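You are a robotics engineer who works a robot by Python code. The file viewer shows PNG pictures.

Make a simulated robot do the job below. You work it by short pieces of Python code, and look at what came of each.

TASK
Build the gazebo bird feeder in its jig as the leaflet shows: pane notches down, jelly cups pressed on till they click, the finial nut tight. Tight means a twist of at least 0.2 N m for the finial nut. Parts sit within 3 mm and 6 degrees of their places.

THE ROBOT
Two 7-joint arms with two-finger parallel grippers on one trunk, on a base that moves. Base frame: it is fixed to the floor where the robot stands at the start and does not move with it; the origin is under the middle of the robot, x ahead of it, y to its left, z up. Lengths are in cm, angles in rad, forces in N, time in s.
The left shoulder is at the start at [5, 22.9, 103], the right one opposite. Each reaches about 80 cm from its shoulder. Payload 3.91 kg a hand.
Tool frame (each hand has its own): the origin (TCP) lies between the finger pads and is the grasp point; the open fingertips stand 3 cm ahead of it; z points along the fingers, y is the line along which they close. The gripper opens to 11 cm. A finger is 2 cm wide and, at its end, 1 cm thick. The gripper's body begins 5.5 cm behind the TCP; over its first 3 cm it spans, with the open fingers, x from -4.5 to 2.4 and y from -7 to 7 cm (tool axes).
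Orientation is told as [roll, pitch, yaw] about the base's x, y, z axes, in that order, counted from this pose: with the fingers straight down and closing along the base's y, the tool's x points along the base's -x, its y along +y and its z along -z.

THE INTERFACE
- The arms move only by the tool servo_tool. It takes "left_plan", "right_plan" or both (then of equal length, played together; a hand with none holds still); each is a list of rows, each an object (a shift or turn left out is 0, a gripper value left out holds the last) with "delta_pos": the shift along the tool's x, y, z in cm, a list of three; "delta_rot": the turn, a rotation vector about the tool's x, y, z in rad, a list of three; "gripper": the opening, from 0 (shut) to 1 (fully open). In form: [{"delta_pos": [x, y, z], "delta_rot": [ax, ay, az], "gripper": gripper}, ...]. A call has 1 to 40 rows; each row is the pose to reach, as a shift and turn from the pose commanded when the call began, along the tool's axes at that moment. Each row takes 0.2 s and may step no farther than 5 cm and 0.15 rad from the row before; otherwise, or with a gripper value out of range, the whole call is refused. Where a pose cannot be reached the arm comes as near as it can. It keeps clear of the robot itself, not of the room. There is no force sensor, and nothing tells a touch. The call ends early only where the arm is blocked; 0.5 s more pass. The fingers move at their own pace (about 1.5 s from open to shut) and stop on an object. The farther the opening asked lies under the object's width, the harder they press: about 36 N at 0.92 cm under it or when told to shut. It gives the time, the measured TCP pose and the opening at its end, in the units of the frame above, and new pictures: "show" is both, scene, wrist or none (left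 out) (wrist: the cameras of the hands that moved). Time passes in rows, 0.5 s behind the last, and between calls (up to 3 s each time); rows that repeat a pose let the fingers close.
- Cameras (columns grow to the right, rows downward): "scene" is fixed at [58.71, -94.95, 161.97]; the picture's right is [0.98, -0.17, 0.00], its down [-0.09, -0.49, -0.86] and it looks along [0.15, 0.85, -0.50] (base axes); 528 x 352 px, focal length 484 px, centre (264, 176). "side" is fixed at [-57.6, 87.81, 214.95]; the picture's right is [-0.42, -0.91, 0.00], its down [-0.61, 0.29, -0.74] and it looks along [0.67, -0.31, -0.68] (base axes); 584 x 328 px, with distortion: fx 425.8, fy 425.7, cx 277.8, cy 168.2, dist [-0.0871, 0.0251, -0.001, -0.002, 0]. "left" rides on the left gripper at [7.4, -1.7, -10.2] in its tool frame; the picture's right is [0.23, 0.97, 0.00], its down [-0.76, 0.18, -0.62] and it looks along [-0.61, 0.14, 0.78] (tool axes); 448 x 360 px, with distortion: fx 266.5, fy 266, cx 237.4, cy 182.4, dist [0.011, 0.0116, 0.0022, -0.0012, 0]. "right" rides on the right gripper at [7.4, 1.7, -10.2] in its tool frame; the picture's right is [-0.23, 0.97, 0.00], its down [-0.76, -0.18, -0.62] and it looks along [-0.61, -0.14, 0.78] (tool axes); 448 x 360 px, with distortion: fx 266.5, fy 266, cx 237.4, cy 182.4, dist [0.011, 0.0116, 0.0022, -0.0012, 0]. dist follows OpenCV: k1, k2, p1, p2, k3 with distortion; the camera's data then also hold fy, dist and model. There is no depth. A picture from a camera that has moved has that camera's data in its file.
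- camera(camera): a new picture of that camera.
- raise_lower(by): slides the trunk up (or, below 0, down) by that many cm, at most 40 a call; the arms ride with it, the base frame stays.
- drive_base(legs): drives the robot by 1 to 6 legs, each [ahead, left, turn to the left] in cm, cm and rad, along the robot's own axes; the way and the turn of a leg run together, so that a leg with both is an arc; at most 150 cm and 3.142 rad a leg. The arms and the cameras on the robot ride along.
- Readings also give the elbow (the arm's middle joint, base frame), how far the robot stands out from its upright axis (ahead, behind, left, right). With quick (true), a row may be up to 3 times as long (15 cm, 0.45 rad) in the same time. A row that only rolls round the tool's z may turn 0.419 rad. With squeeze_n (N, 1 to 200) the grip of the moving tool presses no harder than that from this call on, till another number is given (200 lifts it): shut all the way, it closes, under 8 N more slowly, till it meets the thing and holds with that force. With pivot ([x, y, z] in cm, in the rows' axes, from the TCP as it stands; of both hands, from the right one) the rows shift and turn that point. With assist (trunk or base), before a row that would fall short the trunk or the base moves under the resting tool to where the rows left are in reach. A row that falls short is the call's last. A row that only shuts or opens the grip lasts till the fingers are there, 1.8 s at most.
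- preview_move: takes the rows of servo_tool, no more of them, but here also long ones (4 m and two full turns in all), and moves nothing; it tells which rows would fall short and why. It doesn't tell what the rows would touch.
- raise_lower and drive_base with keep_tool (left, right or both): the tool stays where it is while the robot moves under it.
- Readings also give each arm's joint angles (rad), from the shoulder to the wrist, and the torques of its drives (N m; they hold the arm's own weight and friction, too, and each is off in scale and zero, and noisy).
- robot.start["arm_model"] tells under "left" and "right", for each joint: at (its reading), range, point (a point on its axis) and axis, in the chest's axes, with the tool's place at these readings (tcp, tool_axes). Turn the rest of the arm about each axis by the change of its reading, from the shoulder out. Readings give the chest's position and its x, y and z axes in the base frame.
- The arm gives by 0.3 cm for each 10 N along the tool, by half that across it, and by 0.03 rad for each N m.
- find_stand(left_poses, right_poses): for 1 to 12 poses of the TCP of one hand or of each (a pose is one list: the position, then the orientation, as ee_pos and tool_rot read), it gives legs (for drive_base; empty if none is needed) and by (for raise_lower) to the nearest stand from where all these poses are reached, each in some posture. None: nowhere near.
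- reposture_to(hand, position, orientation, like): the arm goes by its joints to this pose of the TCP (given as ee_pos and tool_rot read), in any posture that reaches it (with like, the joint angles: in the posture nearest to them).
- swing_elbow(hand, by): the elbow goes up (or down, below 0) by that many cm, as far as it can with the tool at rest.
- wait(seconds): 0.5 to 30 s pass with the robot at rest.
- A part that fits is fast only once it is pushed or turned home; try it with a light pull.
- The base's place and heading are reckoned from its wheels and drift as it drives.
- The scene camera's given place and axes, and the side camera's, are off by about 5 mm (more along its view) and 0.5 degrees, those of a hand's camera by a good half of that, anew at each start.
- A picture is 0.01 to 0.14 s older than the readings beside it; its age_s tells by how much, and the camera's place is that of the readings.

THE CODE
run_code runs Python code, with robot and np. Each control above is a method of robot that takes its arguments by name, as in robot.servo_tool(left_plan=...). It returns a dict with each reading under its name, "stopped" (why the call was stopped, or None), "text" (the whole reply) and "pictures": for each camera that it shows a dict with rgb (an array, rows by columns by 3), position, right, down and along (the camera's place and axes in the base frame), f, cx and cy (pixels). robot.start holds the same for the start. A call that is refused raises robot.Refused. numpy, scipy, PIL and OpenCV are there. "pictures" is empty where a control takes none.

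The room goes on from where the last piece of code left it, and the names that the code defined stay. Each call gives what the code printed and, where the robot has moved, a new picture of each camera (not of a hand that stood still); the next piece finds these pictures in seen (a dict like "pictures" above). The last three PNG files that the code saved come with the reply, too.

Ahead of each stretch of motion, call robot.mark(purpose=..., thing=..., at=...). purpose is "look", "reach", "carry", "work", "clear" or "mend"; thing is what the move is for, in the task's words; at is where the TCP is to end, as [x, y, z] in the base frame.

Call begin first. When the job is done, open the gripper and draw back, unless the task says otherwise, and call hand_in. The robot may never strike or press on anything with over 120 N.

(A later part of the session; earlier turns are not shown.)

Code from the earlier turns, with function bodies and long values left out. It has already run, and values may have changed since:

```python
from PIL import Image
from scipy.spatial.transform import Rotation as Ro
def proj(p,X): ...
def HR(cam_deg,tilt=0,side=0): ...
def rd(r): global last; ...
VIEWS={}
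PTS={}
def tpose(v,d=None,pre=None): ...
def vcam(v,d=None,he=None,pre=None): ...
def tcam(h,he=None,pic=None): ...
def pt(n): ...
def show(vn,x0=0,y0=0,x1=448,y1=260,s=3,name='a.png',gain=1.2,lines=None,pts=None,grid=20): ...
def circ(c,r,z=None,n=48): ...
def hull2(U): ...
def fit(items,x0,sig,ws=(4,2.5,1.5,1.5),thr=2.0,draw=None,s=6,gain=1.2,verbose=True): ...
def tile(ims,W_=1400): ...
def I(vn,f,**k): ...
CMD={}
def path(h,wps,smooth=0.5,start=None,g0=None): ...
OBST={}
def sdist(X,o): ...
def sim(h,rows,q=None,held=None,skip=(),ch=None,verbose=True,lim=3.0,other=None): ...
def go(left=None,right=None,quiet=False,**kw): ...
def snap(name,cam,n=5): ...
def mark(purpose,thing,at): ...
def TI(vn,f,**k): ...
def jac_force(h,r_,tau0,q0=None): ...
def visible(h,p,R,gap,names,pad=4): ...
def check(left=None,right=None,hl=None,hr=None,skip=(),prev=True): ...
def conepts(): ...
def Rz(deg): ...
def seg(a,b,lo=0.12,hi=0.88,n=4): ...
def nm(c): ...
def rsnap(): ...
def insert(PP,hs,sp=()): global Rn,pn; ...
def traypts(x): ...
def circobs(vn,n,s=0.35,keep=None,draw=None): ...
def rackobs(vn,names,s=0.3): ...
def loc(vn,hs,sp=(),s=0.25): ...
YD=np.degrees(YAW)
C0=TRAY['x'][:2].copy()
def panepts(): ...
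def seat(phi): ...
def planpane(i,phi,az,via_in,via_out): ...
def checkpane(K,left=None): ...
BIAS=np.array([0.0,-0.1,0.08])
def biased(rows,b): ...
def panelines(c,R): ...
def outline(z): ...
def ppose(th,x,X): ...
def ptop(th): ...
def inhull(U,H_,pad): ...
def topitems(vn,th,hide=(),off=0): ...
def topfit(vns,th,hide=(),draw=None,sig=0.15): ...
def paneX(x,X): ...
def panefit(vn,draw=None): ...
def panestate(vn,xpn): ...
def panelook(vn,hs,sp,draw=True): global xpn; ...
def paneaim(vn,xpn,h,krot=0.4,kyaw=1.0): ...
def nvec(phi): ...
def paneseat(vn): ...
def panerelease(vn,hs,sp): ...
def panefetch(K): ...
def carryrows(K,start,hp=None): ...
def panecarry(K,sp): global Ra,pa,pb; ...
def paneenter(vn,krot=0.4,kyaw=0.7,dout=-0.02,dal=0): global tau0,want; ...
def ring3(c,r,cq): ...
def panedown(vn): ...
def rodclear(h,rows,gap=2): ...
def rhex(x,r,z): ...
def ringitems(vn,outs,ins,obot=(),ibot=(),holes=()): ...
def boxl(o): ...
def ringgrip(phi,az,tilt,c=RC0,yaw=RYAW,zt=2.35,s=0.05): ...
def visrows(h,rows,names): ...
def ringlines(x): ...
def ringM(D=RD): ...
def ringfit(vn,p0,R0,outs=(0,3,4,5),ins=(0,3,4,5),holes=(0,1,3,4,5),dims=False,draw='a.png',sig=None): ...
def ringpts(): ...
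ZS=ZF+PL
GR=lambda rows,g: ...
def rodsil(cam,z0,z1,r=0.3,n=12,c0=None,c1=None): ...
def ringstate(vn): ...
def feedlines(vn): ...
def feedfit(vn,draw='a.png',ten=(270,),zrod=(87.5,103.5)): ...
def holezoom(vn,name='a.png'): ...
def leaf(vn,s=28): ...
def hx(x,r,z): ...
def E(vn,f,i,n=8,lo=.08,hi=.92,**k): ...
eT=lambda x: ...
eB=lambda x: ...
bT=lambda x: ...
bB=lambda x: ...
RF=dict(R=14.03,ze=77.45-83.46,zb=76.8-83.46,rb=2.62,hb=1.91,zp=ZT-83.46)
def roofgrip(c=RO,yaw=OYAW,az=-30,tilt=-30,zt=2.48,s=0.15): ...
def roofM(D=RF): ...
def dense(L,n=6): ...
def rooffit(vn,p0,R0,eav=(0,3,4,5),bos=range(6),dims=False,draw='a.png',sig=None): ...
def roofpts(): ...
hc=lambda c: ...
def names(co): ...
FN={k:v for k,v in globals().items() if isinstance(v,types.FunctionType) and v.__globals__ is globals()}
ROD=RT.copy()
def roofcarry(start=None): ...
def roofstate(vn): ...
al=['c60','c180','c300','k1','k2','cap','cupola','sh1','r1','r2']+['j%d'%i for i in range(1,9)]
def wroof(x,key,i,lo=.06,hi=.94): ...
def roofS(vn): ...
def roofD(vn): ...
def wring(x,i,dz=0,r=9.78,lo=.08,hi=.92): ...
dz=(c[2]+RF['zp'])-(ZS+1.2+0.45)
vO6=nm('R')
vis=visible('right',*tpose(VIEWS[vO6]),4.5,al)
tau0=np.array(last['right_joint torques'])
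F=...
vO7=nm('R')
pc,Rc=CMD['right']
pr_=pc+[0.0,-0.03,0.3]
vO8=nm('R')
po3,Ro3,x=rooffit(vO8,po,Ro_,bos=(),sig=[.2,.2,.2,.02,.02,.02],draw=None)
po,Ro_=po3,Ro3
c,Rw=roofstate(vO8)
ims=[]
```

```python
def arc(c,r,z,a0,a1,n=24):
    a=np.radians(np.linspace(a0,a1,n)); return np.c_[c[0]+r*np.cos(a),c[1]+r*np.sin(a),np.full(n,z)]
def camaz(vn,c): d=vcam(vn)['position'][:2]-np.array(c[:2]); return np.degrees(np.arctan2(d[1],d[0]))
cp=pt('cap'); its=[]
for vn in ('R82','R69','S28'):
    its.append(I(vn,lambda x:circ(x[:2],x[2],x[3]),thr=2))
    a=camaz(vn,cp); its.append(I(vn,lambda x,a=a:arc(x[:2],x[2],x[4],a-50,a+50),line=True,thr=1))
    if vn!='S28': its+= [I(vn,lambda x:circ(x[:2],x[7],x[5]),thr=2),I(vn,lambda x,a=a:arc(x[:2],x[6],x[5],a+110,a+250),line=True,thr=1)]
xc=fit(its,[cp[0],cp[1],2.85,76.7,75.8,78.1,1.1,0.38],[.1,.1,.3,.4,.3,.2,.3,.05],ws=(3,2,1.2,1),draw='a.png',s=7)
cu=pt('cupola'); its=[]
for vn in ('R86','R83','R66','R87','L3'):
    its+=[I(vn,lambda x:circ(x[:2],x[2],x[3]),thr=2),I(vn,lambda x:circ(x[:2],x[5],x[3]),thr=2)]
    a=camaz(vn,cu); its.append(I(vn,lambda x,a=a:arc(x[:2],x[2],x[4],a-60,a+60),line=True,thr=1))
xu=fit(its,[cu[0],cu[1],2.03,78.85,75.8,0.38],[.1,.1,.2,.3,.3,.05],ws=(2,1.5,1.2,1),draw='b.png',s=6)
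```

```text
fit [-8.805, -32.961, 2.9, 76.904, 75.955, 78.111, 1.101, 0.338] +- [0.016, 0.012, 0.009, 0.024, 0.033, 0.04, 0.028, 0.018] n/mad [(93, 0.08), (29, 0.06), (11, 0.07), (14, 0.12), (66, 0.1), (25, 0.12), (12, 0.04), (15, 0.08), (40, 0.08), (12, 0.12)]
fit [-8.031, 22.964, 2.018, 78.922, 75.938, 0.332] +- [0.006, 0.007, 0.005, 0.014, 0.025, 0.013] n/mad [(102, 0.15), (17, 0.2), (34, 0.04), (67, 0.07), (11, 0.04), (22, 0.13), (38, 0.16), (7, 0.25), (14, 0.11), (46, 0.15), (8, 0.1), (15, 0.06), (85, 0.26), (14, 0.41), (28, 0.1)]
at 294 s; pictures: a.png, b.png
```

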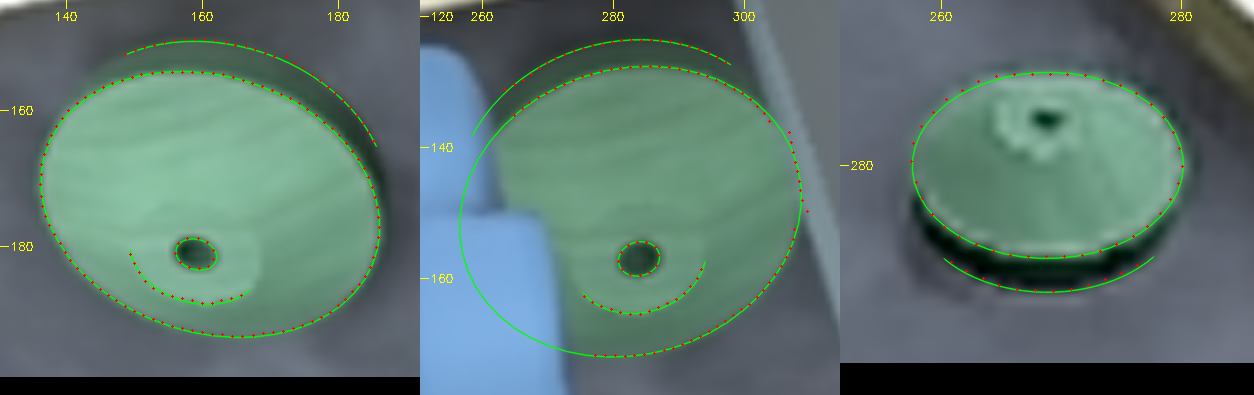

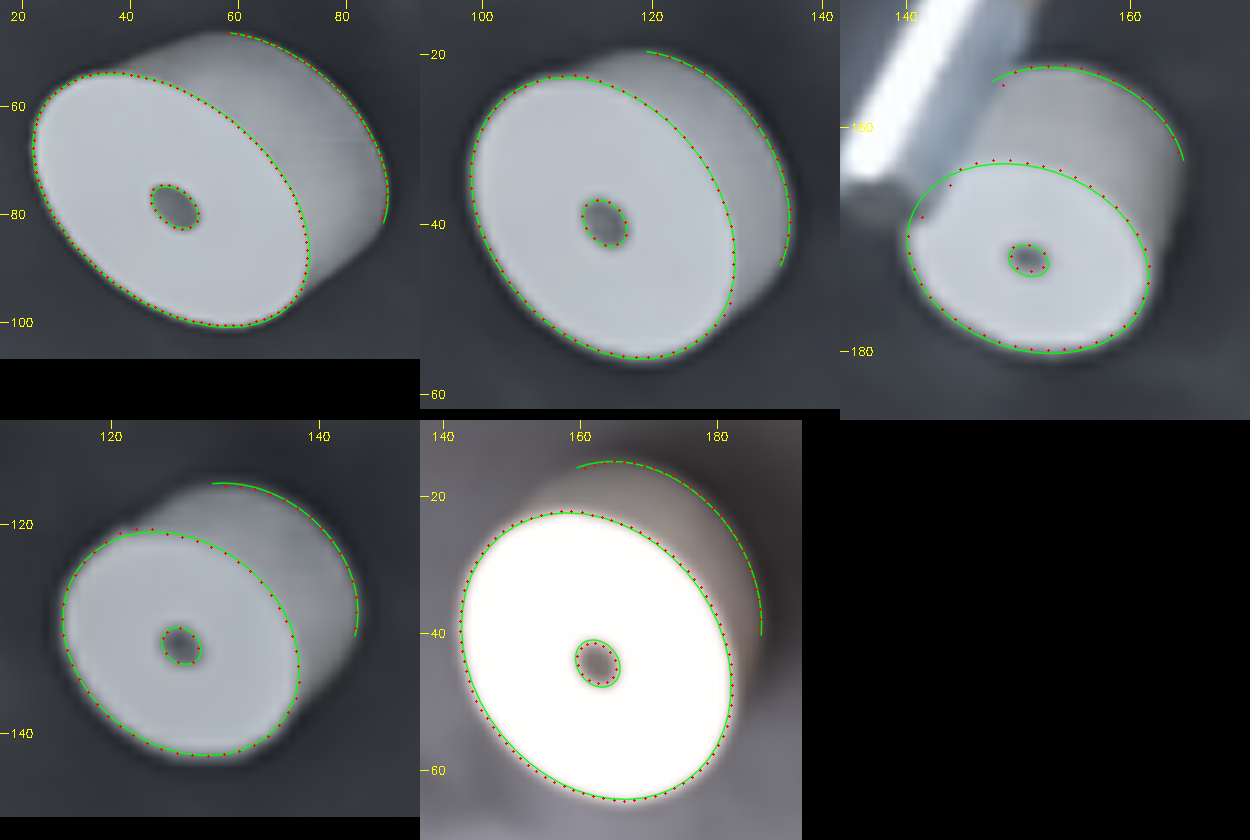

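```python
ZT=75.92
CU=np.array([-8.03,22.965,78.92]); CP=np.array([-8.805,-32.96,78.11])
gpU=CU+[0,0,0.8]; RgU=HR(190,0); gpP=np.r_[CP[:2],ZT+3.22]; RgP=HR(0,0)
pc,Rc=CMD['right']
rR=path('right',[(pc+[-1.6,0.9,2.2],None,dict(v=10)),((-5.5,3,107),None),((-10,-5,107),HR(-22,-22)),((-10.5,-22,99),HR(-8,-8)),(gpP+[-0.3,0.6,9],RgP,dict(gap=7.2)),(gpP+[0,0,3.5],None,dict(v=10))])
rL=path('left',[((-8.2,24.5,91),RgU,dict(v=12)),(gpU+[0,0,4.5],None,dict(v=8,gap=5.4))])
a,b=check(left=rL,right=rR); print(rodclear('right',rR,6.2))
sim('left',[(gpU,RgU,5.4/11)],q=a[-1][0]); sim('right',[(gpP,RgP,7.2/11)],q=b[-1][0])
for az in (190,230,270): sim('left',[(ROD+[0,0,4.6],HR(az,0),4/11),(ROD+[0,0,-2.4],HR(az,0),4/11)],q=a[-1][0])
```

```text
left 11 rows; ik err 0.00@0 margin(joint,row) (0.25, 4, 3) q [ 1.06  1.07 -1.58  2.12 -2.03  1.32 -1.84] elbow [-22.  48. 111.] 
   near: {'cupola/hand': (2.7, 10)}
right 19 rows; ik err 0.01@12 margin(joint,row) (0.05, 4, 9) q [ 1.59  1.2  -2.25  2.06 -1.91  0.99  0.95] elbow [-25. -52. 119.] 
   near: {'rod/hand': (2.0, 0), 'roof1/hand': (1.8, 0), 'roof2/hand': (0.2, 1), 'cap/hand': (1.7, 18)}
   arms apart (11.6, 3)
   preview every row is in reach
[2.0, 2.4, 2.3, 2.4, 3.4, 5.7, 8.4, 11.0, 13.3, 16.3, 19.2, 21.8, 24.1, 26.5, 28.1, 28.8, 29.0, 29.1, 29.2]
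left 1 rows; ik err 0.00@0 margin(joint,row) (9, 0, 0) q [ 0.99  1.02 -1.62  2.03 -2.11  1.23 -1.85] elbow [-22.  47. 110.] 
   near: {'table/hand': (1.0, 0), 'cupola/hand': (0.7, 0)}
right 1 rows; ik err 0.00@0 margin(joint,row) (9, 0, 0) q [ 1.5   1.14 -2.27  1.98 -1.96  0.9   0.98] elbow [-23. -51. 117.] 
   near: {'table/hand': (0.4, 0), 'cap/hand': (0.5, 0)}
left 2 rows; ik err 0.01@1 margin(joint,row) (9, 0, 0) q [ 1.48  0.31 -1.35  1.73 -1.63  1.78 -1.56] elbow [ -7.  30. 117.] 
   near: {'rod/hand': (1.6, 1), 'roof2/hand': (0.7, 1)}
left 2 rows; ik err 0.01@1 margin(joint,row) (9, 0, 0) q [ 1.46  0.31 -1.32  1.73 -1.64  1.8  -0.86] elbow [ -7.  30. 117.] 
   near: {'rod/hand': (1.6, 1), 'roof2/hand': (0.7, 1)}
left 2 rows; ik err 0.01@1 margin(joint,row) (9, 0, 0) q [ 1.44  0.3  -1.3   1.73 -1.66  1.82 -0.16] elbow [ -7.  29. 116.] 
   near: {'rod/hand': (1.7, 1), 'roof2/hand': (0.7, 1)}
at 294 s; pictures: scene, side
```

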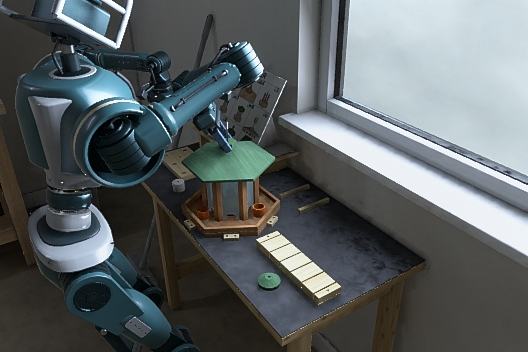

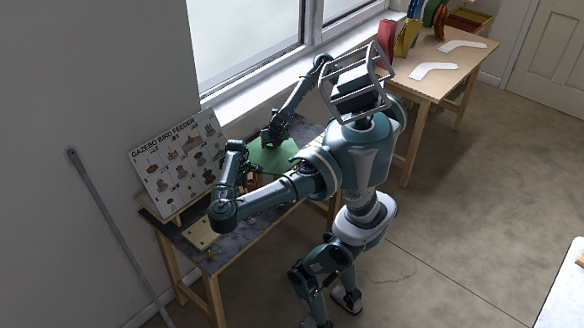

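```python
rR=path('right',[(pc+[-1.4,0.8,2.4],None,dict(v=10)),((-4.8,2.6,107.5),HR(-28,-26)),((-6.8,-5,108.5),HR(-20,-14)),((-7,-22,100),HR(-6,-3)),(gpP+[0.3,0.6,9],RgP,dict(gap=7.2)),(gpP+[0,0,3.5],None,dict(v=10))])
a,b=check(left=rL,right=rR); cl=rodclear('right',rR,6.2); print(cl)
assert min(cl)>1.5
mark('reach','cupola',gpU); go(left=rL,right=biased(rR,BIAS)); vU0=nm('L'); snap(vU0,'left',8); vP0=nm('R'); snap(vP0,'right',8)
def cupM(): return dict(top=circ((0,0),2.01,0),bore=circ((0,0),0.34,0),bot=circ((0,0),2.01,-3.0))
def capM(): return dict(rim=circ((0,0),2.9,-1.2),top=circ((0,0),1.1,0),bore=circ((0,0),0.35,0),bot=circ((0,0),2.9,-2.18))
Image.fromarray(tile([show(vU0,110,20,350,230,3,None,pts=[],lines=[CU+L for L in cupM().values()]),show(vP0,110,20,350,230,3,None,pts=[],lines=[CP+L for L in capM().values()])],1500)).save('a.png')
```

```text
left 11 rows; ik err 0.00@0 margin(joint,row) (0.25, 4, 3) q [ 1.06  1.07 -1.58  2.12 -2.03  1.32 -1.84] elbow [-22.  48. 111.] 
   near: {'cupola/hand': (2.7, 10)}
right 19 rows; ik err 0.00@5 margin(joint,row) (0.23, 4, 9) q [ 1.51  1.22 -2.16  2.06 -1.93  1.02  0.94] elbow [-25. -52. 118.] 
   near: {'rod/hand': (1.8, 3), 'roof1/hand': (1.8, 0), 'roof2/hand': (0.2, 1), 'cap/hand': (1.7, 18)}
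   arms apart (12.1, 1)
   preview every row is in reach
[2.0, 2.5, 2.3, 1.8, 2.0, 4.2, 6.9, 9.9, 12.5, 15.5, 18.5, 21.3, 23.8, 26.3, 28.0, 28.8, 29.0, 29.1, 29.2]
t 297.7 left at [-8.13 22.8  84.1 ] err [-0.1  -0.16 -0.12] [-2. -0.  2.] gap 5.44 q [ 1.07  1.06 -1.6   2.13 -2.03  1.32 -1.83] chest z 119.48
t 297.7 right at [ -8.89 -32.82  82.68] err [-0.08  0.24 -0.04] [3. 1. 1.] gap 7.1 q [ 1.49  1.23 -2.13  2.06 -1.93  1.03  0.94] chest z 119.48
at 298 s; pictures: scene, right, left, side, a.png
```

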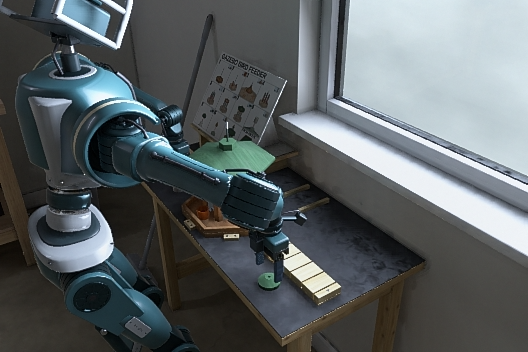

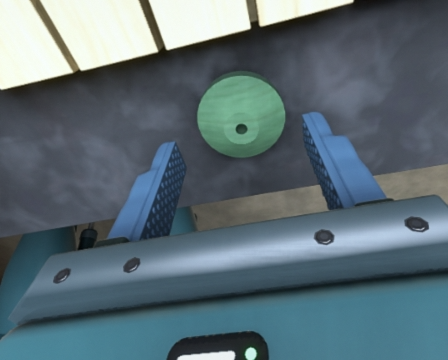

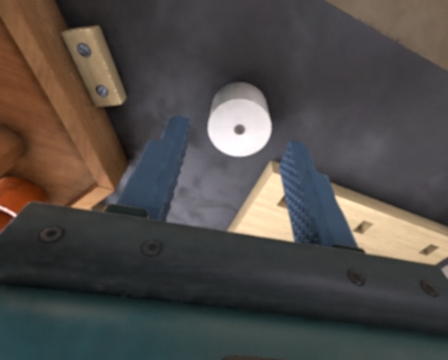

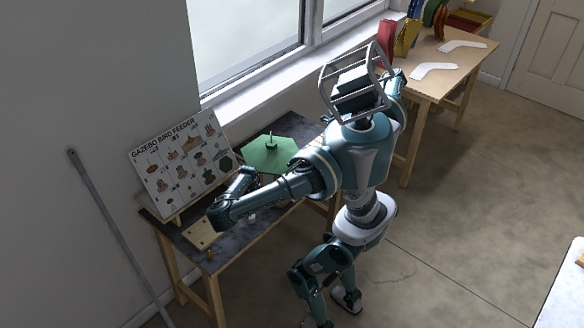

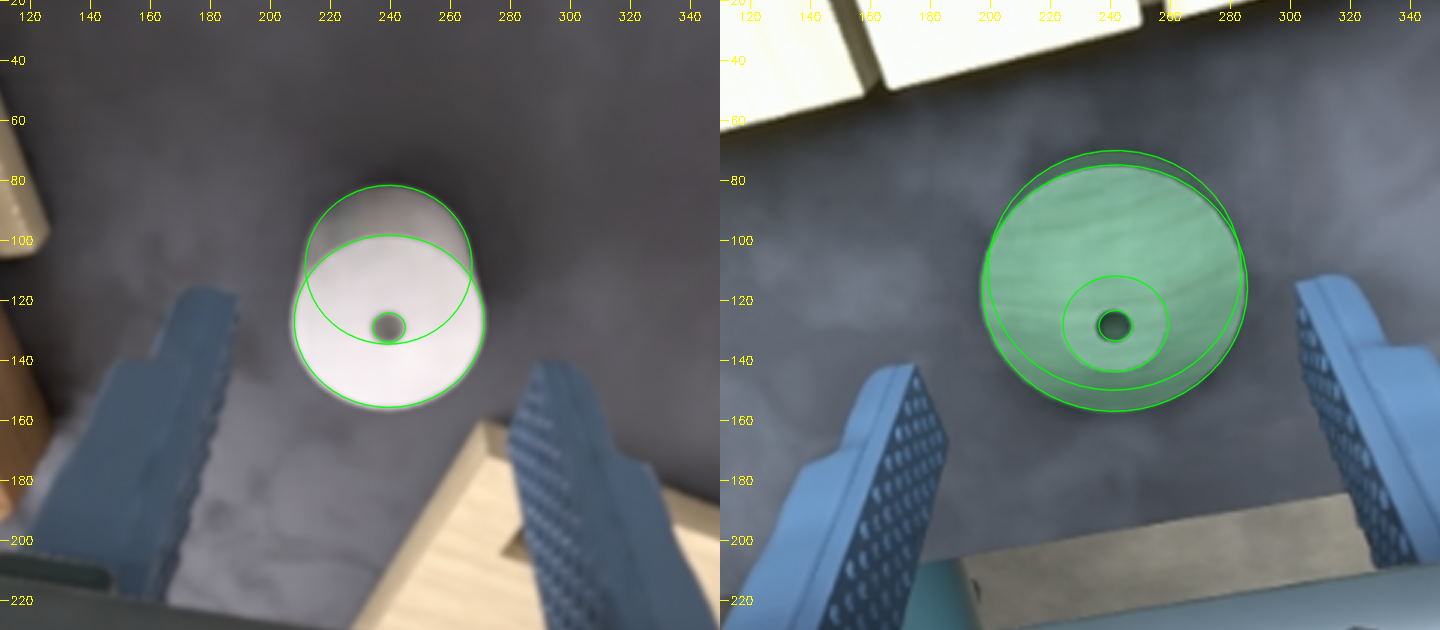

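```python
def upfit(vn,p0,R0,kind,draw='a.png',sig=(.2,.2,.06),keep=None):
    # round part standing upright: only its position is free; R0 = its axes in the tool frame
    cam=(tcam(VIEWS[vn]['cam'])['position']-p0)@R0; a=np.degrees(np.arctan2(cam[1],cam[0])); B=lambda x,X:np.array(x[:3])+X@R0.T
    if kind=='cupola':
        its=[TI(vn,lambda x:B(x,circ((0,0),2.01+x[3],0)),thr=2),TI(vn,lambda x:B(x,circ((0,0),0.34-x[3],0)),thr=2),TI(vn,lambda x:B(x,arc((0,0),2.01+x[3],-3,a-55,a+55)),line=True,thr=1)]
    else:
        its=[TI(vn,lambda x:B(x,circ((0,0),2.9+x[3],-1.2)),thr=2),TI(vn,lambda x:B(x,circ((0,0),0.36-x[3],0)),thr=2),TI(vn,lambda x:B(x,arc((0,0),2.9+x[3],-2.18,a-45,a+45)),line=True,thr=1)]
    x=fit(its,list(p0)+[0],list(sig)+[.02],ws=(4,2.5,1.5,1.5),draw=draw,s=5); return np.array(x[:3])
p,R=tpose(VIEWS[vU0]); pu=upfit(vU0,R.T@(CU-p),R.T,'cupola',None); cU=p+R@pu; print(cU,CU)
pc,Rc=CMD['left']; tgt=cU+[0,0,0.8]-(p-pc); print(tgt)
go(left=path('left',[(tgt,None,dict(v=7))]))
go(left=[(*CMD['left'],0.0)],squeeze_n=25); vU1=nm('L'); snap(vU1,'left',8); OBST.pop('cupola')
p,R=tpose(VIEWS[vU1]); Ru=R.T; pu=upfit(vU1,R.T@(cU-p),Ru,'cupola'); print(p+R@pu)
```

```text
fit [-0.137, 0.194, 5.195, 0.011] +- [0.022, 0.008, 0.044, 0.007] n/mad [(125, 0.07), (21, 0.11), (37, 0.06)]
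[-8.01 22.94 78.96] [-8.03 22.96 78.92]
[-7.93 23.17 79.82]
t 299.2 left at [-8.06 23.11 79.81] err [-0.13 -0.06 -0.01] [-2. -0.  2.] gap 5.44 q [ 1.    1.02 -1.63  2.03 -2.11  1.23 -1.85] chest z 119.48
t 300.6 left at [-8.06 23.1  79.81] err [-0.13 -0.07 -0.01] [-2. -0.  0.] gap 3.87 q [ 1.    1.02 -1.63  2.03 -2.11  1.23 -1.85] chest z 119.48
fit [0.118, 0.018, 0.8, -0.005] +- [0.019, 0.007, 0.03, 0.006] n/mad [(100, 0.08), (26, 0.1), (45, 0.11)]
[-8.12 23.1  78.95]
at 301 s; pictures: scene, left, side, a.png
```

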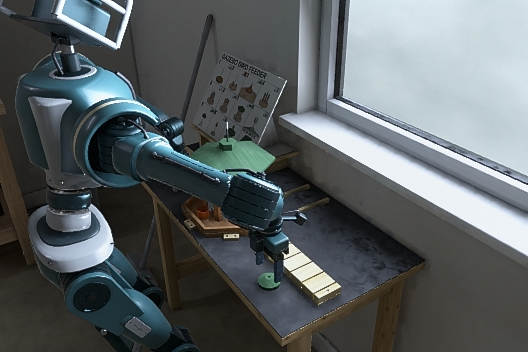

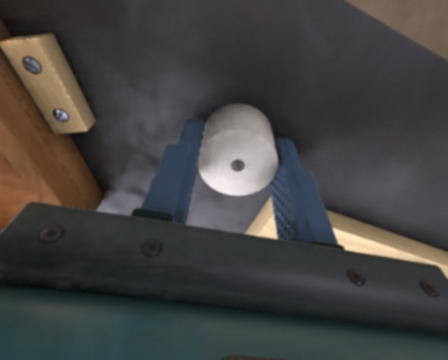

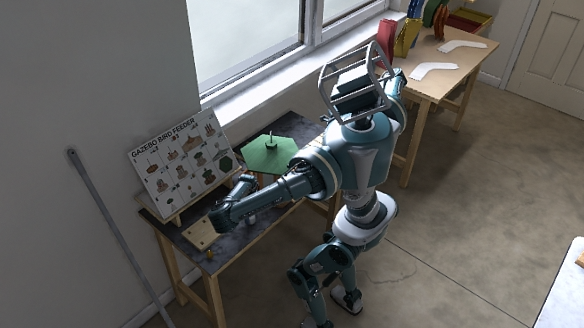

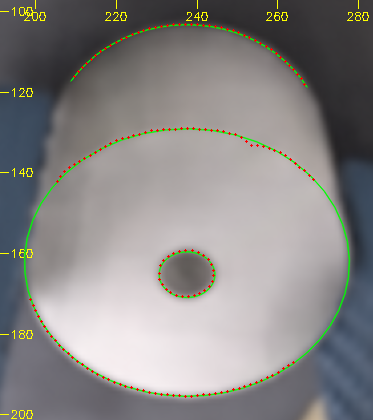

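```python
pc,Rc=CMD['left']; RhU=HR(190,0)
ldU=(pu+np.vstack([circ((0,0),2,-3),circ((0,0),2,0),[[0,0,-3]]])@Ru.T,0.0)
hov=ROD+[0,0,3.65]-RhU@pu+[0.05,0.05,0.05]
rC=path('left',[(pc+[0,0.1,4],None,dict(v=12)),((-8.2,24,96),None),((-6,16,109),None),(hov+[-0.5,2,2.2],RhU,dict(v=16)),(hov,None,dict(v=5))],g0=0)
a,b=check(left=GR(rC,3.9),hl=ldU); cl=[round(float(sdist(r[0]+ldU[0]@r[1].T,OBST['rod']).min()),1) for r in rC]; print(cl)
mark('carry','cupola',hov-[0,0,6.8]); go(left=rC); vU2=nm('L'); snap(vU2,'left',8)
cRoof=np.array([-0.11,1.01,100.62]); Ls=[cRoof+dense(L)@Rz(YD-0.1).T for k,L in roofM().items() if k in('eT','bT','bB','bore')]+rodsil(vcam(vU2)['position'],100.62,106.7)
show(vU2,name='b.png',pts=[],lines=Ls); show(vU2,195,50,285,140,10,'a.png',pts=[],grid=10);
```

```text
left 19 rows; ik err 0.01@16 margin(joint,row) (0.15, 6, 12) q [ 1.66  0.31 -1.34  1.67 -1.46  1.82 -1.57] elbow [ -7.  29. 123.] 
   near: {'table/hand': (1.5, 0), 'table/load': (0.7, 0), 'prack/load': (2.9, 0), 'rod/load': (0.8, 18), 'rod/hand': (1.6, 18)}
   arms apart (28.4, 18)
   preview every row is in reach
[21.2, 21.2, 21.3, 21.5, 21.7, 21.3, 20.0, 17.9, 15.8, 13.3, 10.6, 7.6, 4.8, 2.8, 2.4, 2.1, 1.3, 0.9, 0.8]
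t 304.8 left at [  0.22   1.1  111.14] err [ 0.16  0.04 -0.16] [-2. -0.  0.] gap 3.87 q [ 1.74  0.32 -1.44  1.67 -1.39  1.73 -1.58] chest z 119.54
at 305 s; pictures: scene, left, side, b.png, a.png
```

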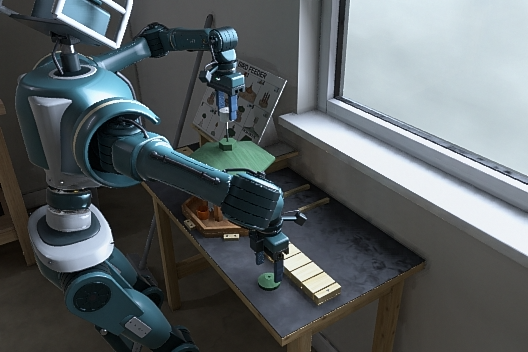

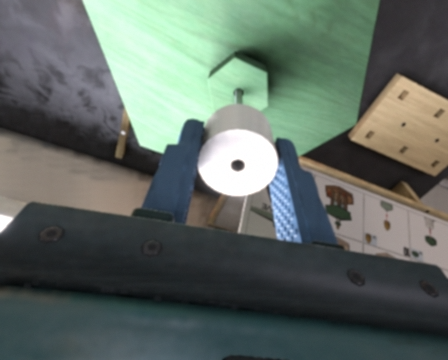

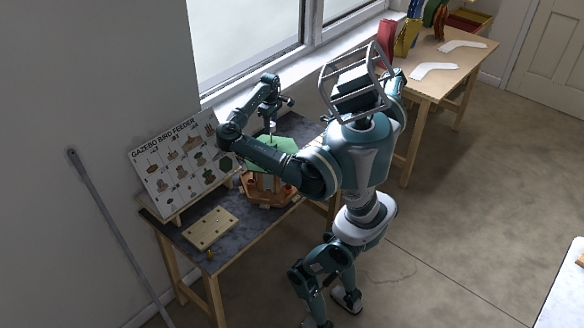

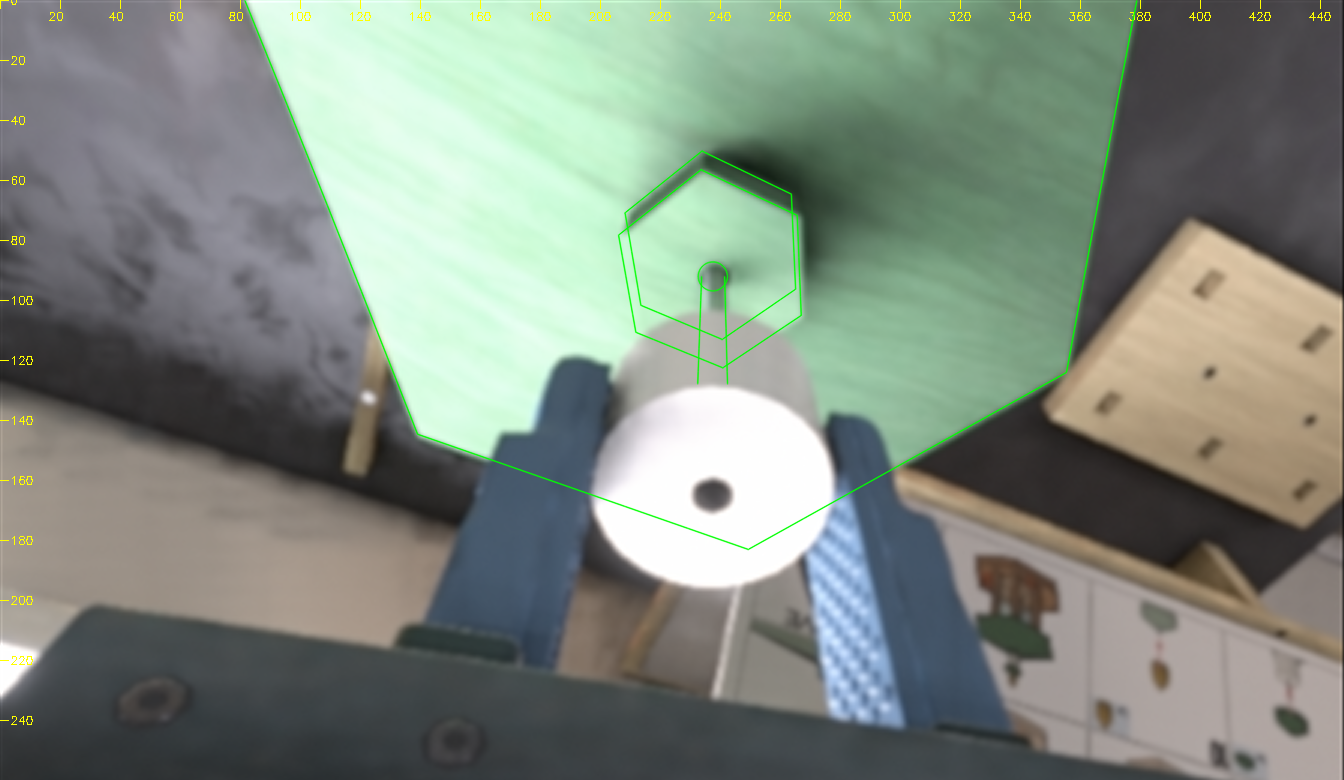

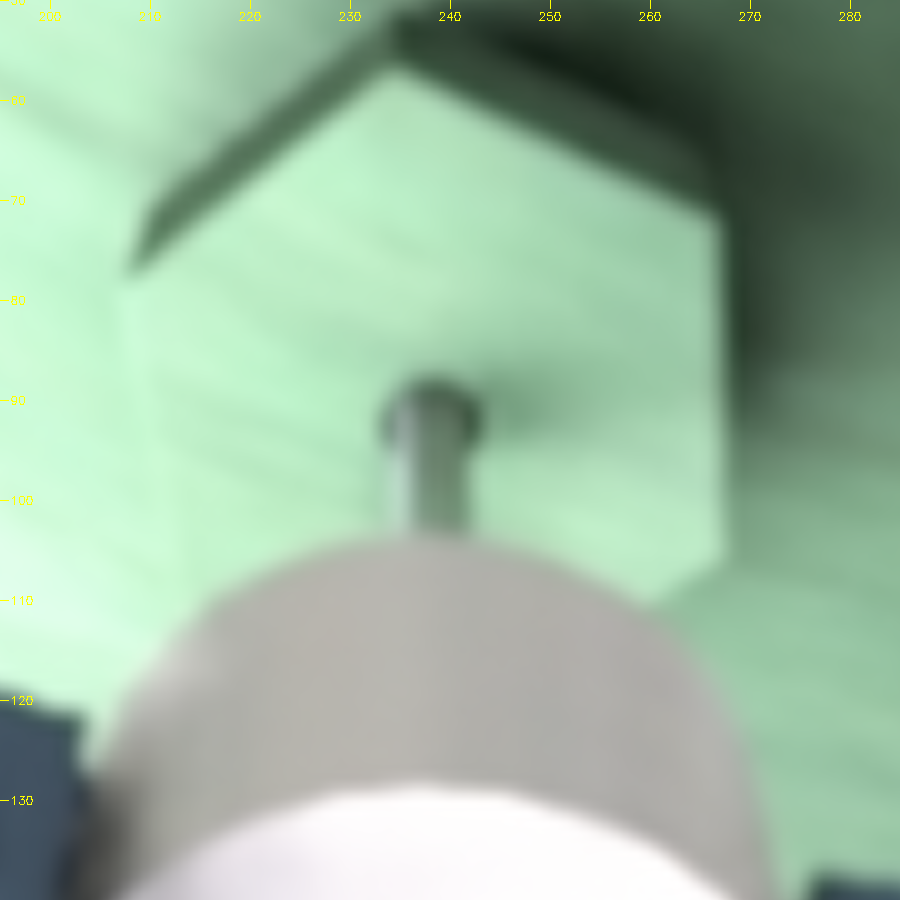

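```python
loc(vU2,[n for n in PTS if n[0]=='q'],['r1','r2'])
p,R=tpose(VIEWS[vU2]); pu2=upfit(vU2,pu,Ru,'cupola',None,sig=(.03,.03,.02)); print('in hand',pu2-pu)
print('by landmarks: mouth - tip',p+R@(pu+Ru@[0,0,-3])-ROD,'track',p-CMD['left'][0],'tilt',R@Ru@[0,0,1e3])
def axisfit(vn,eav,bos,hide,draw='a.png'):
    # the roof's centre (top of the boss) as this picture has it, in the table frame
    q=vcam(vn); hs=[hull2(proj(q,X))[1] for X in hide]; kp=lambda U,N:~np.any([inhull(U,H_,3) for H_ in hs],0)
    Wf=lambda x,X:cRoof+np.array(x[:3])+X@Rz(YD-0.1+np.degrees(x[3])).T
    its=[I(vn,lambda x,i=i:Wf(x,seg(*roofM(dict(RF,R=RF['R']+x[4]))['eT'][i:i+2],.04,.96,14)),line=True,thr=1.5,keep=kp) for i in eav]
    its+=[I(vn,lambda x,i=i:Wf(x,seg(*roofM(dict(RF,rb=RF['rb']+x[4]))['bT'][i:i+2],.12,.88,8)),line=True,thr=1.5,keep=kp,s=0.4) for i in bos]
    return fit(its,[0,0,0,0,0],[.15,.15,.08,.005,.03],ws=(3,2,1.5,1.5),draw=draw,s=3)
xa=axisfit(vU2,(0,1,4,5),(1,2,3),[p+ldU[0]@R.T])
print('by the roof: mouth - tip',p+R@(pu+Ru@[0,0,-3])-ROD-xa[:3])
```

```text
fit [0.098, 0.022, 0.806, 0.01] +- [0.012, 0.007, 0.017, 0.005] n/mad [(100, 0.14), (25, 0.35), (46, 0.32)]
in hand [-0.02  0.    0.01]
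by landmarks: mouth - tip [0.14 0.09 0.6 ] track [ 0.09  0.04 -0.1 ] tilt [   0.36    0.75 1000.  ]
fit [0.032, 0.093, -0.032, -0.001, 0.04] +- [0.018, 0.009, 0.029, 0.001, 0.013] n/mad [(36, 0.05), (80, 0.07), (98, 0.04), (10, 0.29), (17, 0.21), (18, 0.08), (18, 0.05)]
by the roof: mouth - tip [ 0.11 -0.    0.63]
at 305 s; pictures: a.png
```

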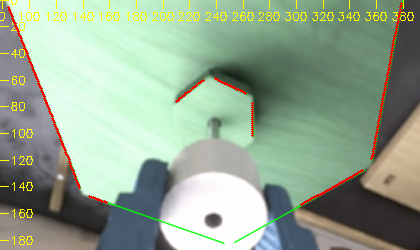

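```python
pc,Rc=CMD['left']; pU=pc+[-0.12,-0.03,0]; tauL=np.array(last['left_joint torques'])
go(left=path('left',[(pU-[0,0,0.3],None,dict(v=1.5)),(pU-[0,0,1.05],None,dict(v=1.5))],g0=0)); F=jac_force('left',last,tauL); print('force',F)
vU3=nm('L'); snap(vU3,'left',8); loc(vU3,[n for n in PTS if n[0]=='q'],['r1','r2']); p,R=tpose(VIEWS[vU3]); pu2=upfit(vU3,pu,Ru,'cupola',None,sig=(.1,.1,.1)); print('in hand',pu2-pu)
m=p+R@(pu+Ru@[0,0,-3])-ROD; print('mouth - tip',m)
if F[2]>-3 and m[2]<-0.25 and np.linalg.norm(pu2-pu)<0.1:
    dz=m[2]+ROD[2]-100.62; pc=CMD['left'][0]
    go(left=path('left',[(pc-[0,0,dz-0.4],None,dict(v=5)),(pc-[0,0,dz+0.2],None,dict(v=2))],g0=0)); print('force',jac_force('left',last,tauL))
    vU4=nm('L'); snap(vU4,'left',8); p,R=tpose(VIEWS[vU4]); pu2=upfit(vU4,pu,Ru,'cupola',None,sig=(.1,.1,.1)); print('in hand',pu2-pu,'top',p+R@pu2)
```

```text
t 306.4 left at [  0.06   0.93 110.16] err [ 0.12 -0.1  -0.09] [-2. -0.  2.] gap 3.87 q [ 1.72  0.32 -1.45  1.69 -1.4   1.72 -1.57] chest z 119.54
force [ 2.33 -2.28  1.19]
fit [0.073, 0.027, 0.843, 0.016] +- [0.027, 0.009, 0.04, 0.008] n/mad [(100, 0.14), (25, 0.29), (44, 0.33)]
in hand [-0.04  0.01  0.04]
mouth - tip [-0.03  0.01 -0.33]
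t 308.5 left at [ -0.23   0.94 104.51] err [-0.17 -0.1   0.31] [-2. -0.  2.] gap 3.87 q [ 1.63  0.34 -1.52  1.73 -1.5   1.63 -1.56] chest z 119.56
force [ 0.69 -3.42 -5.21]
fit [0.154, 0.006, 0.721, -0.004] +- [0.024, 0.008, 0.037, 0.007] n/mad [(95, 0.14), (25, 0.21), (40, 0.1)]
in hand [ 0.04 -0.01 -0.08] top [ -0.33   0.99 103.79]
at 309 s; pictures: scene, left, side
```

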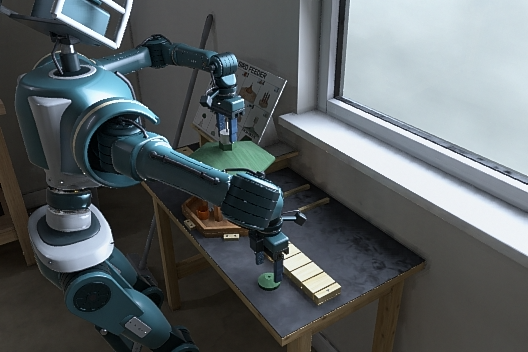

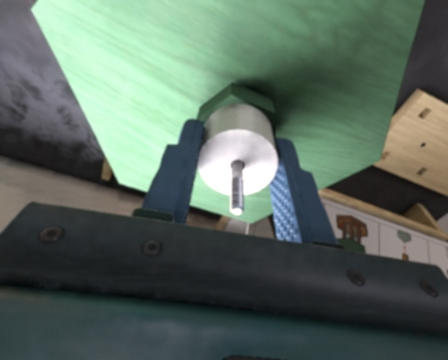

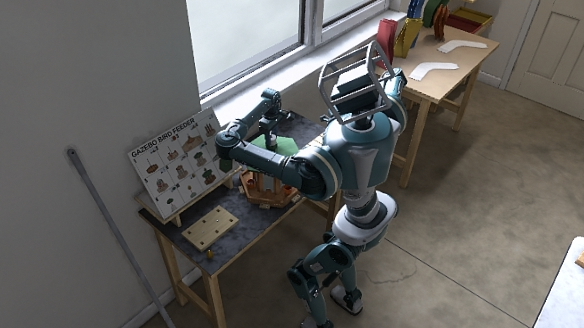

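```python
print(OBST['finial'],OBST['prack'],OBST['table']); PTS['fin']=np.array([-8.8,46.9,77.5]); L=[]
for vn in VIEWS:
    v=VIEWS[vn]
    if v['cam'] in('left','right'):
        w=visible(v['cam'],*tpose(v),v['gap'],['fin'],8)
        if w: d=vcam(vn)['position']-PTS['fin']; L.append((round(float(np.linalg.norm(d))),vn,w['fin'],round(np.degrees(np.arctan2(d[2],np.hypot(*d[:2]))))))
FP=PTS.pop('fin'); L.sort(); print(L)
ims=[]
for d,vn,u,el in L[:6]+[(0,'R66',None,0),(0,'R78',None,0),(0,'R87',None,0)]:
    u=proj(vcam(vn),FP[None])[0].astype(int); x0=int(np.clip(u[0]-20,0,408)); y0=max(u[1]-20,0); ims.append(show(vn,x0,y0,x0+40,y0+40,10,None,pts=[],gain=1.5))
Image.fromarray(tile(ims,1250)).save('a.png')
```

```text
('cyl', np.float64(-8.798426727162665), np.float64(46.919767673340864), 1.35, 75, 79.3) ('box', array([ 1.5 , 37.25, 76.2 ]), array([[1., 0., 0.],
       [0., 1., 0.],
       [0., 0., 1.]]), array([ 5.9 , 10.75,  1.2 ])) ('box', array([ 8.7 ,  1.5 , 72.87]), array([[1., 0., 0.],
       [0., 1., 0.],
       [0., 0., 1.]]), array([24.3 , 50.5 ,  2.87]))
[(18, 'L11', [343, 190], 41), (30, 'L50', [315, 148], 55), (37, 'L3', [368, 84], 57), (64, 'R79', [143, 222], 40), (64, 'R80', [137, 222], 40), (65, 'R78', [145, 217], 41), (67, 'L1', [419, 93], 52), (68, 'R87', [9, 141], 44), (69, 'R28', [370, 15], 43), (70, 'R25', [401, 34], 45), (70, 'R26', [368, 22], 44), (70, 'R27', [369, 19], 43), (71, 'R67', [91, 234], 35), (72, 'R66', [95, 227], 36)]
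at 309 s; pictures: a.png
```

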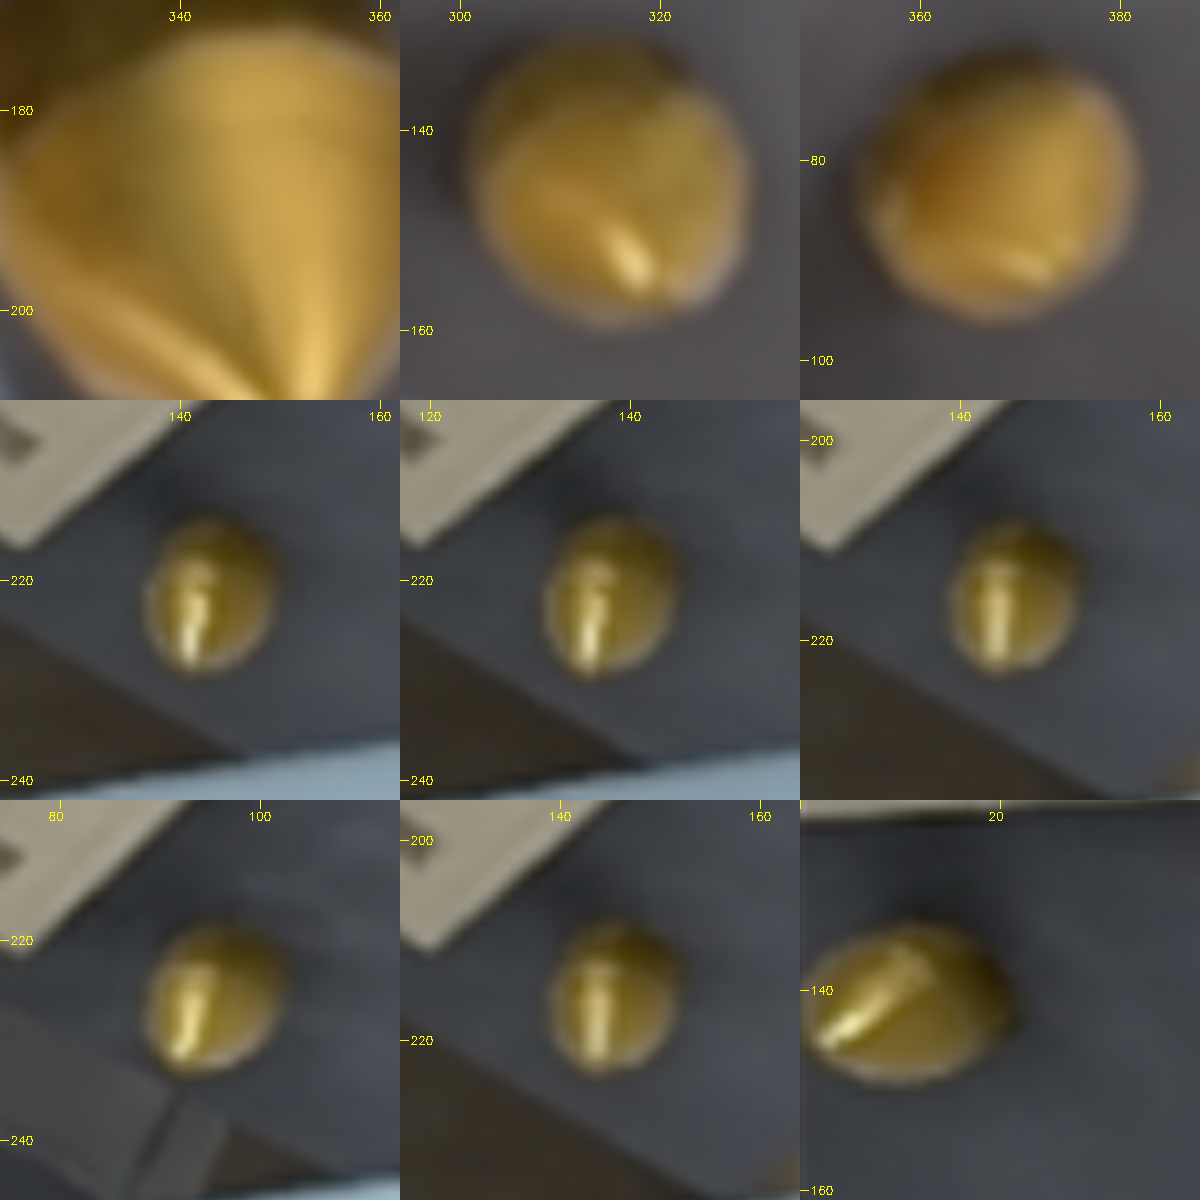

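```python
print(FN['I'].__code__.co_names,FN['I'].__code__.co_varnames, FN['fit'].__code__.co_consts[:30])
def acorn(c,zs,rs,z0=ZT): return np.vstack([circ(c[:2],r,z0+z) for z,r in zip(zs,rs)])
zs=[0,0.5,1.0,1.5,2.0,2.6,3.2,3.7]; rs0=[1.25,1.4,1.45,1.4,1.25,0.95,0.55,0.1]
ims=[]
for vn,h_,s in (('L11',45,6),('L50',27,10),('R78',15,18),('D28',9,30)):
    u=proj(vcam(vn),FP[None])[0].astype(int); ims.append(show(vn,u[0]-h_,u[1]-h_,u[0]+h_,u[1]+h_,s,None,pts=[],gain=1.6))
Image.fromarray(tile(ims,1100)).save('a.png')
lf=leaf('R78',60); Image.fromarray(lf[1350:1900,1000:2000]).save('b.png')
```

```text
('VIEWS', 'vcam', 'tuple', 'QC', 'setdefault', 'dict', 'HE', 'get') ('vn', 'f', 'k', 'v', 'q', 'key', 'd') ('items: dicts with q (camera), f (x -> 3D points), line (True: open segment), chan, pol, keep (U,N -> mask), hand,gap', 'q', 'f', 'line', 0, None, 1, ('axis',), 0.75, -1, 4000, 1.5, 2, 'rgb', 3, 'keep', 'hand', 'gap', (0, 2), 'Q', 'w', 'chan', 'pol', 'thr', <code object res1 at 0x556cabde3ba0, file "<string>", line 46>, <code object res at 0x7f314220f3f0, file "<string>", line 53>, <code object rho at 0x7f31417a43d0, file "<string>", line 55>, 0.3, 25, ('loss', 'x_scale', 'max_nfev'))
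at 309 s; pictures: a.png, b.png
```

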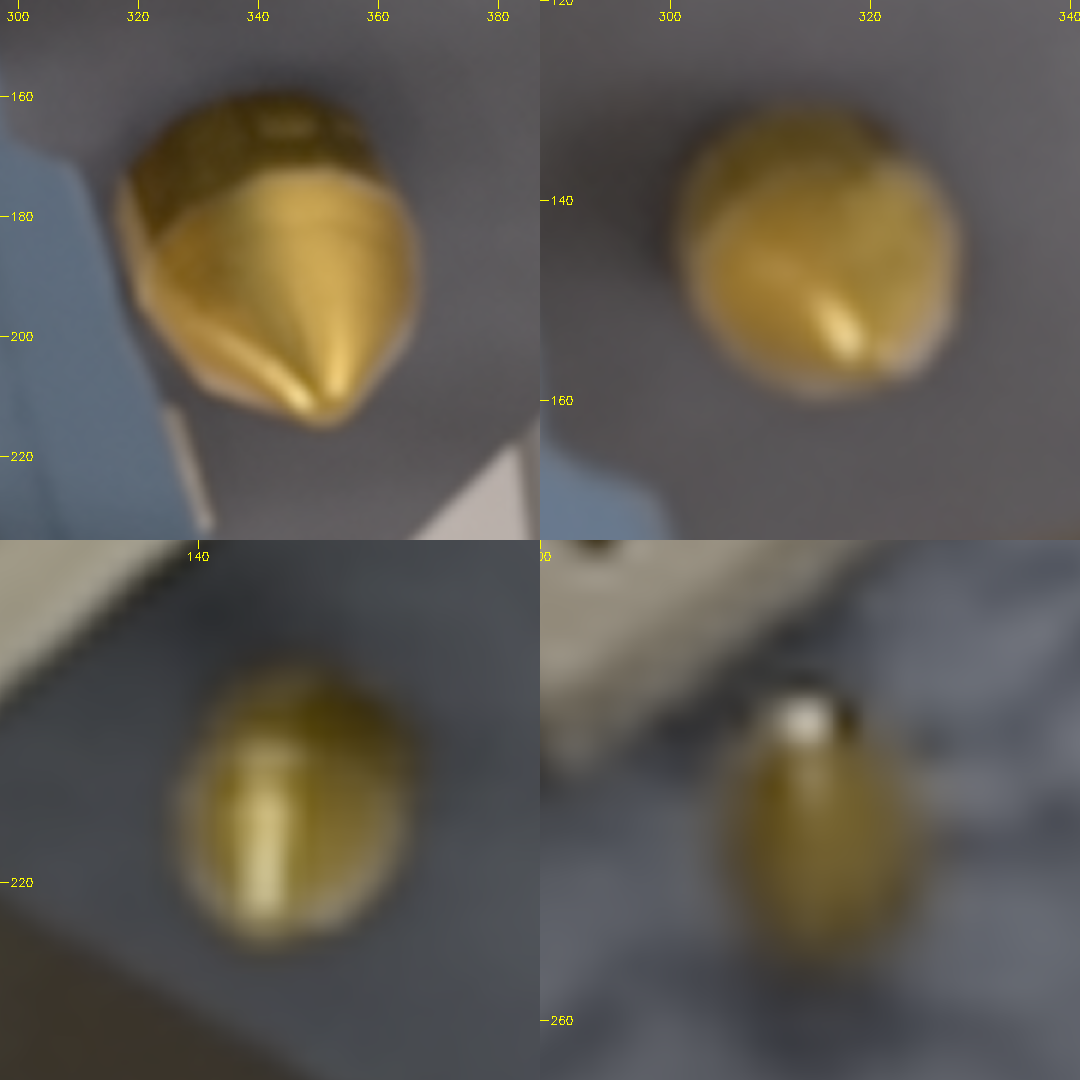

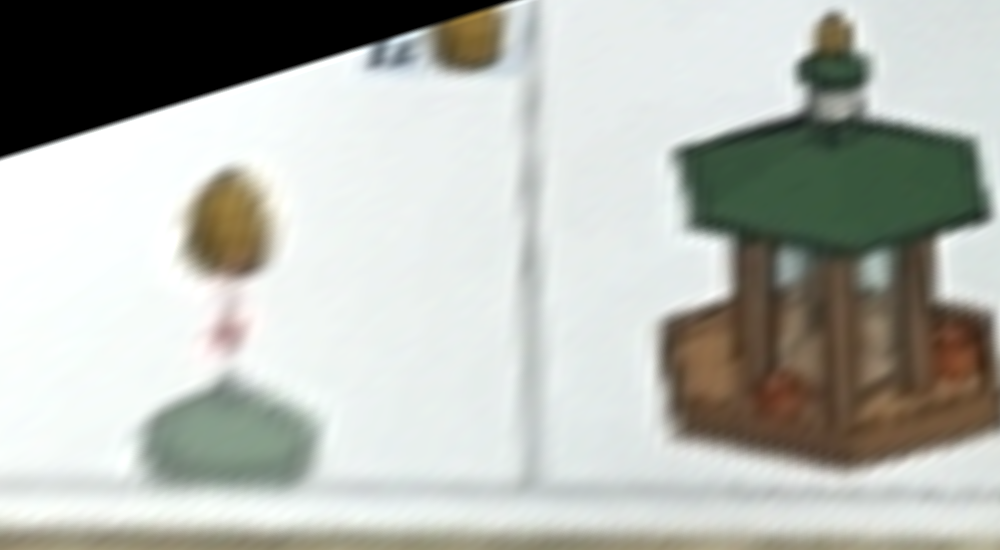

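```python
def finP(x): return acorn(x[:2],[0,x[3],x[5],x[6]],[x[2],x[2],x[4],0.2],x[7])
its=[]
for vn in ('L11','L50','L3','R78','R66','R87'):
    its.append(I(vn,finP,thr=1.5))
    if vn[0]=='L': a=camaz(vn,FP); its.append(I(vn,lambda x,a=a:arc(x[:2],x[2],x[7]+x[3],a-60,a+60),line=True,thr=1.5))
xn=fit(its,[-8.8,46.9,1.38,1.4,1.1,2.4,3.7,ZT],[.2,.2,.2,.4,.2,.2,.4,.05],ws=(4,2.5,1.5,1.2),draw='a.png',s=7,gain=1.6)
```

```text
fit [-8.884, 46.848, 1.331, 1.266, 1.091, 2.151, 3.137, 76.248] +- [0.011, 0.013, 0.009, 0.022, 0.026, 0.047, 0.029, 0.024] n/mad [(105, 0.25), (28, 0.24), (57, 0.28), (15, 0.48), (52, 0.26), (17, 0.38), (25, 0.25), (24, 0.22), (30, 0.34)]
at 309 s; pictures: a.png
```

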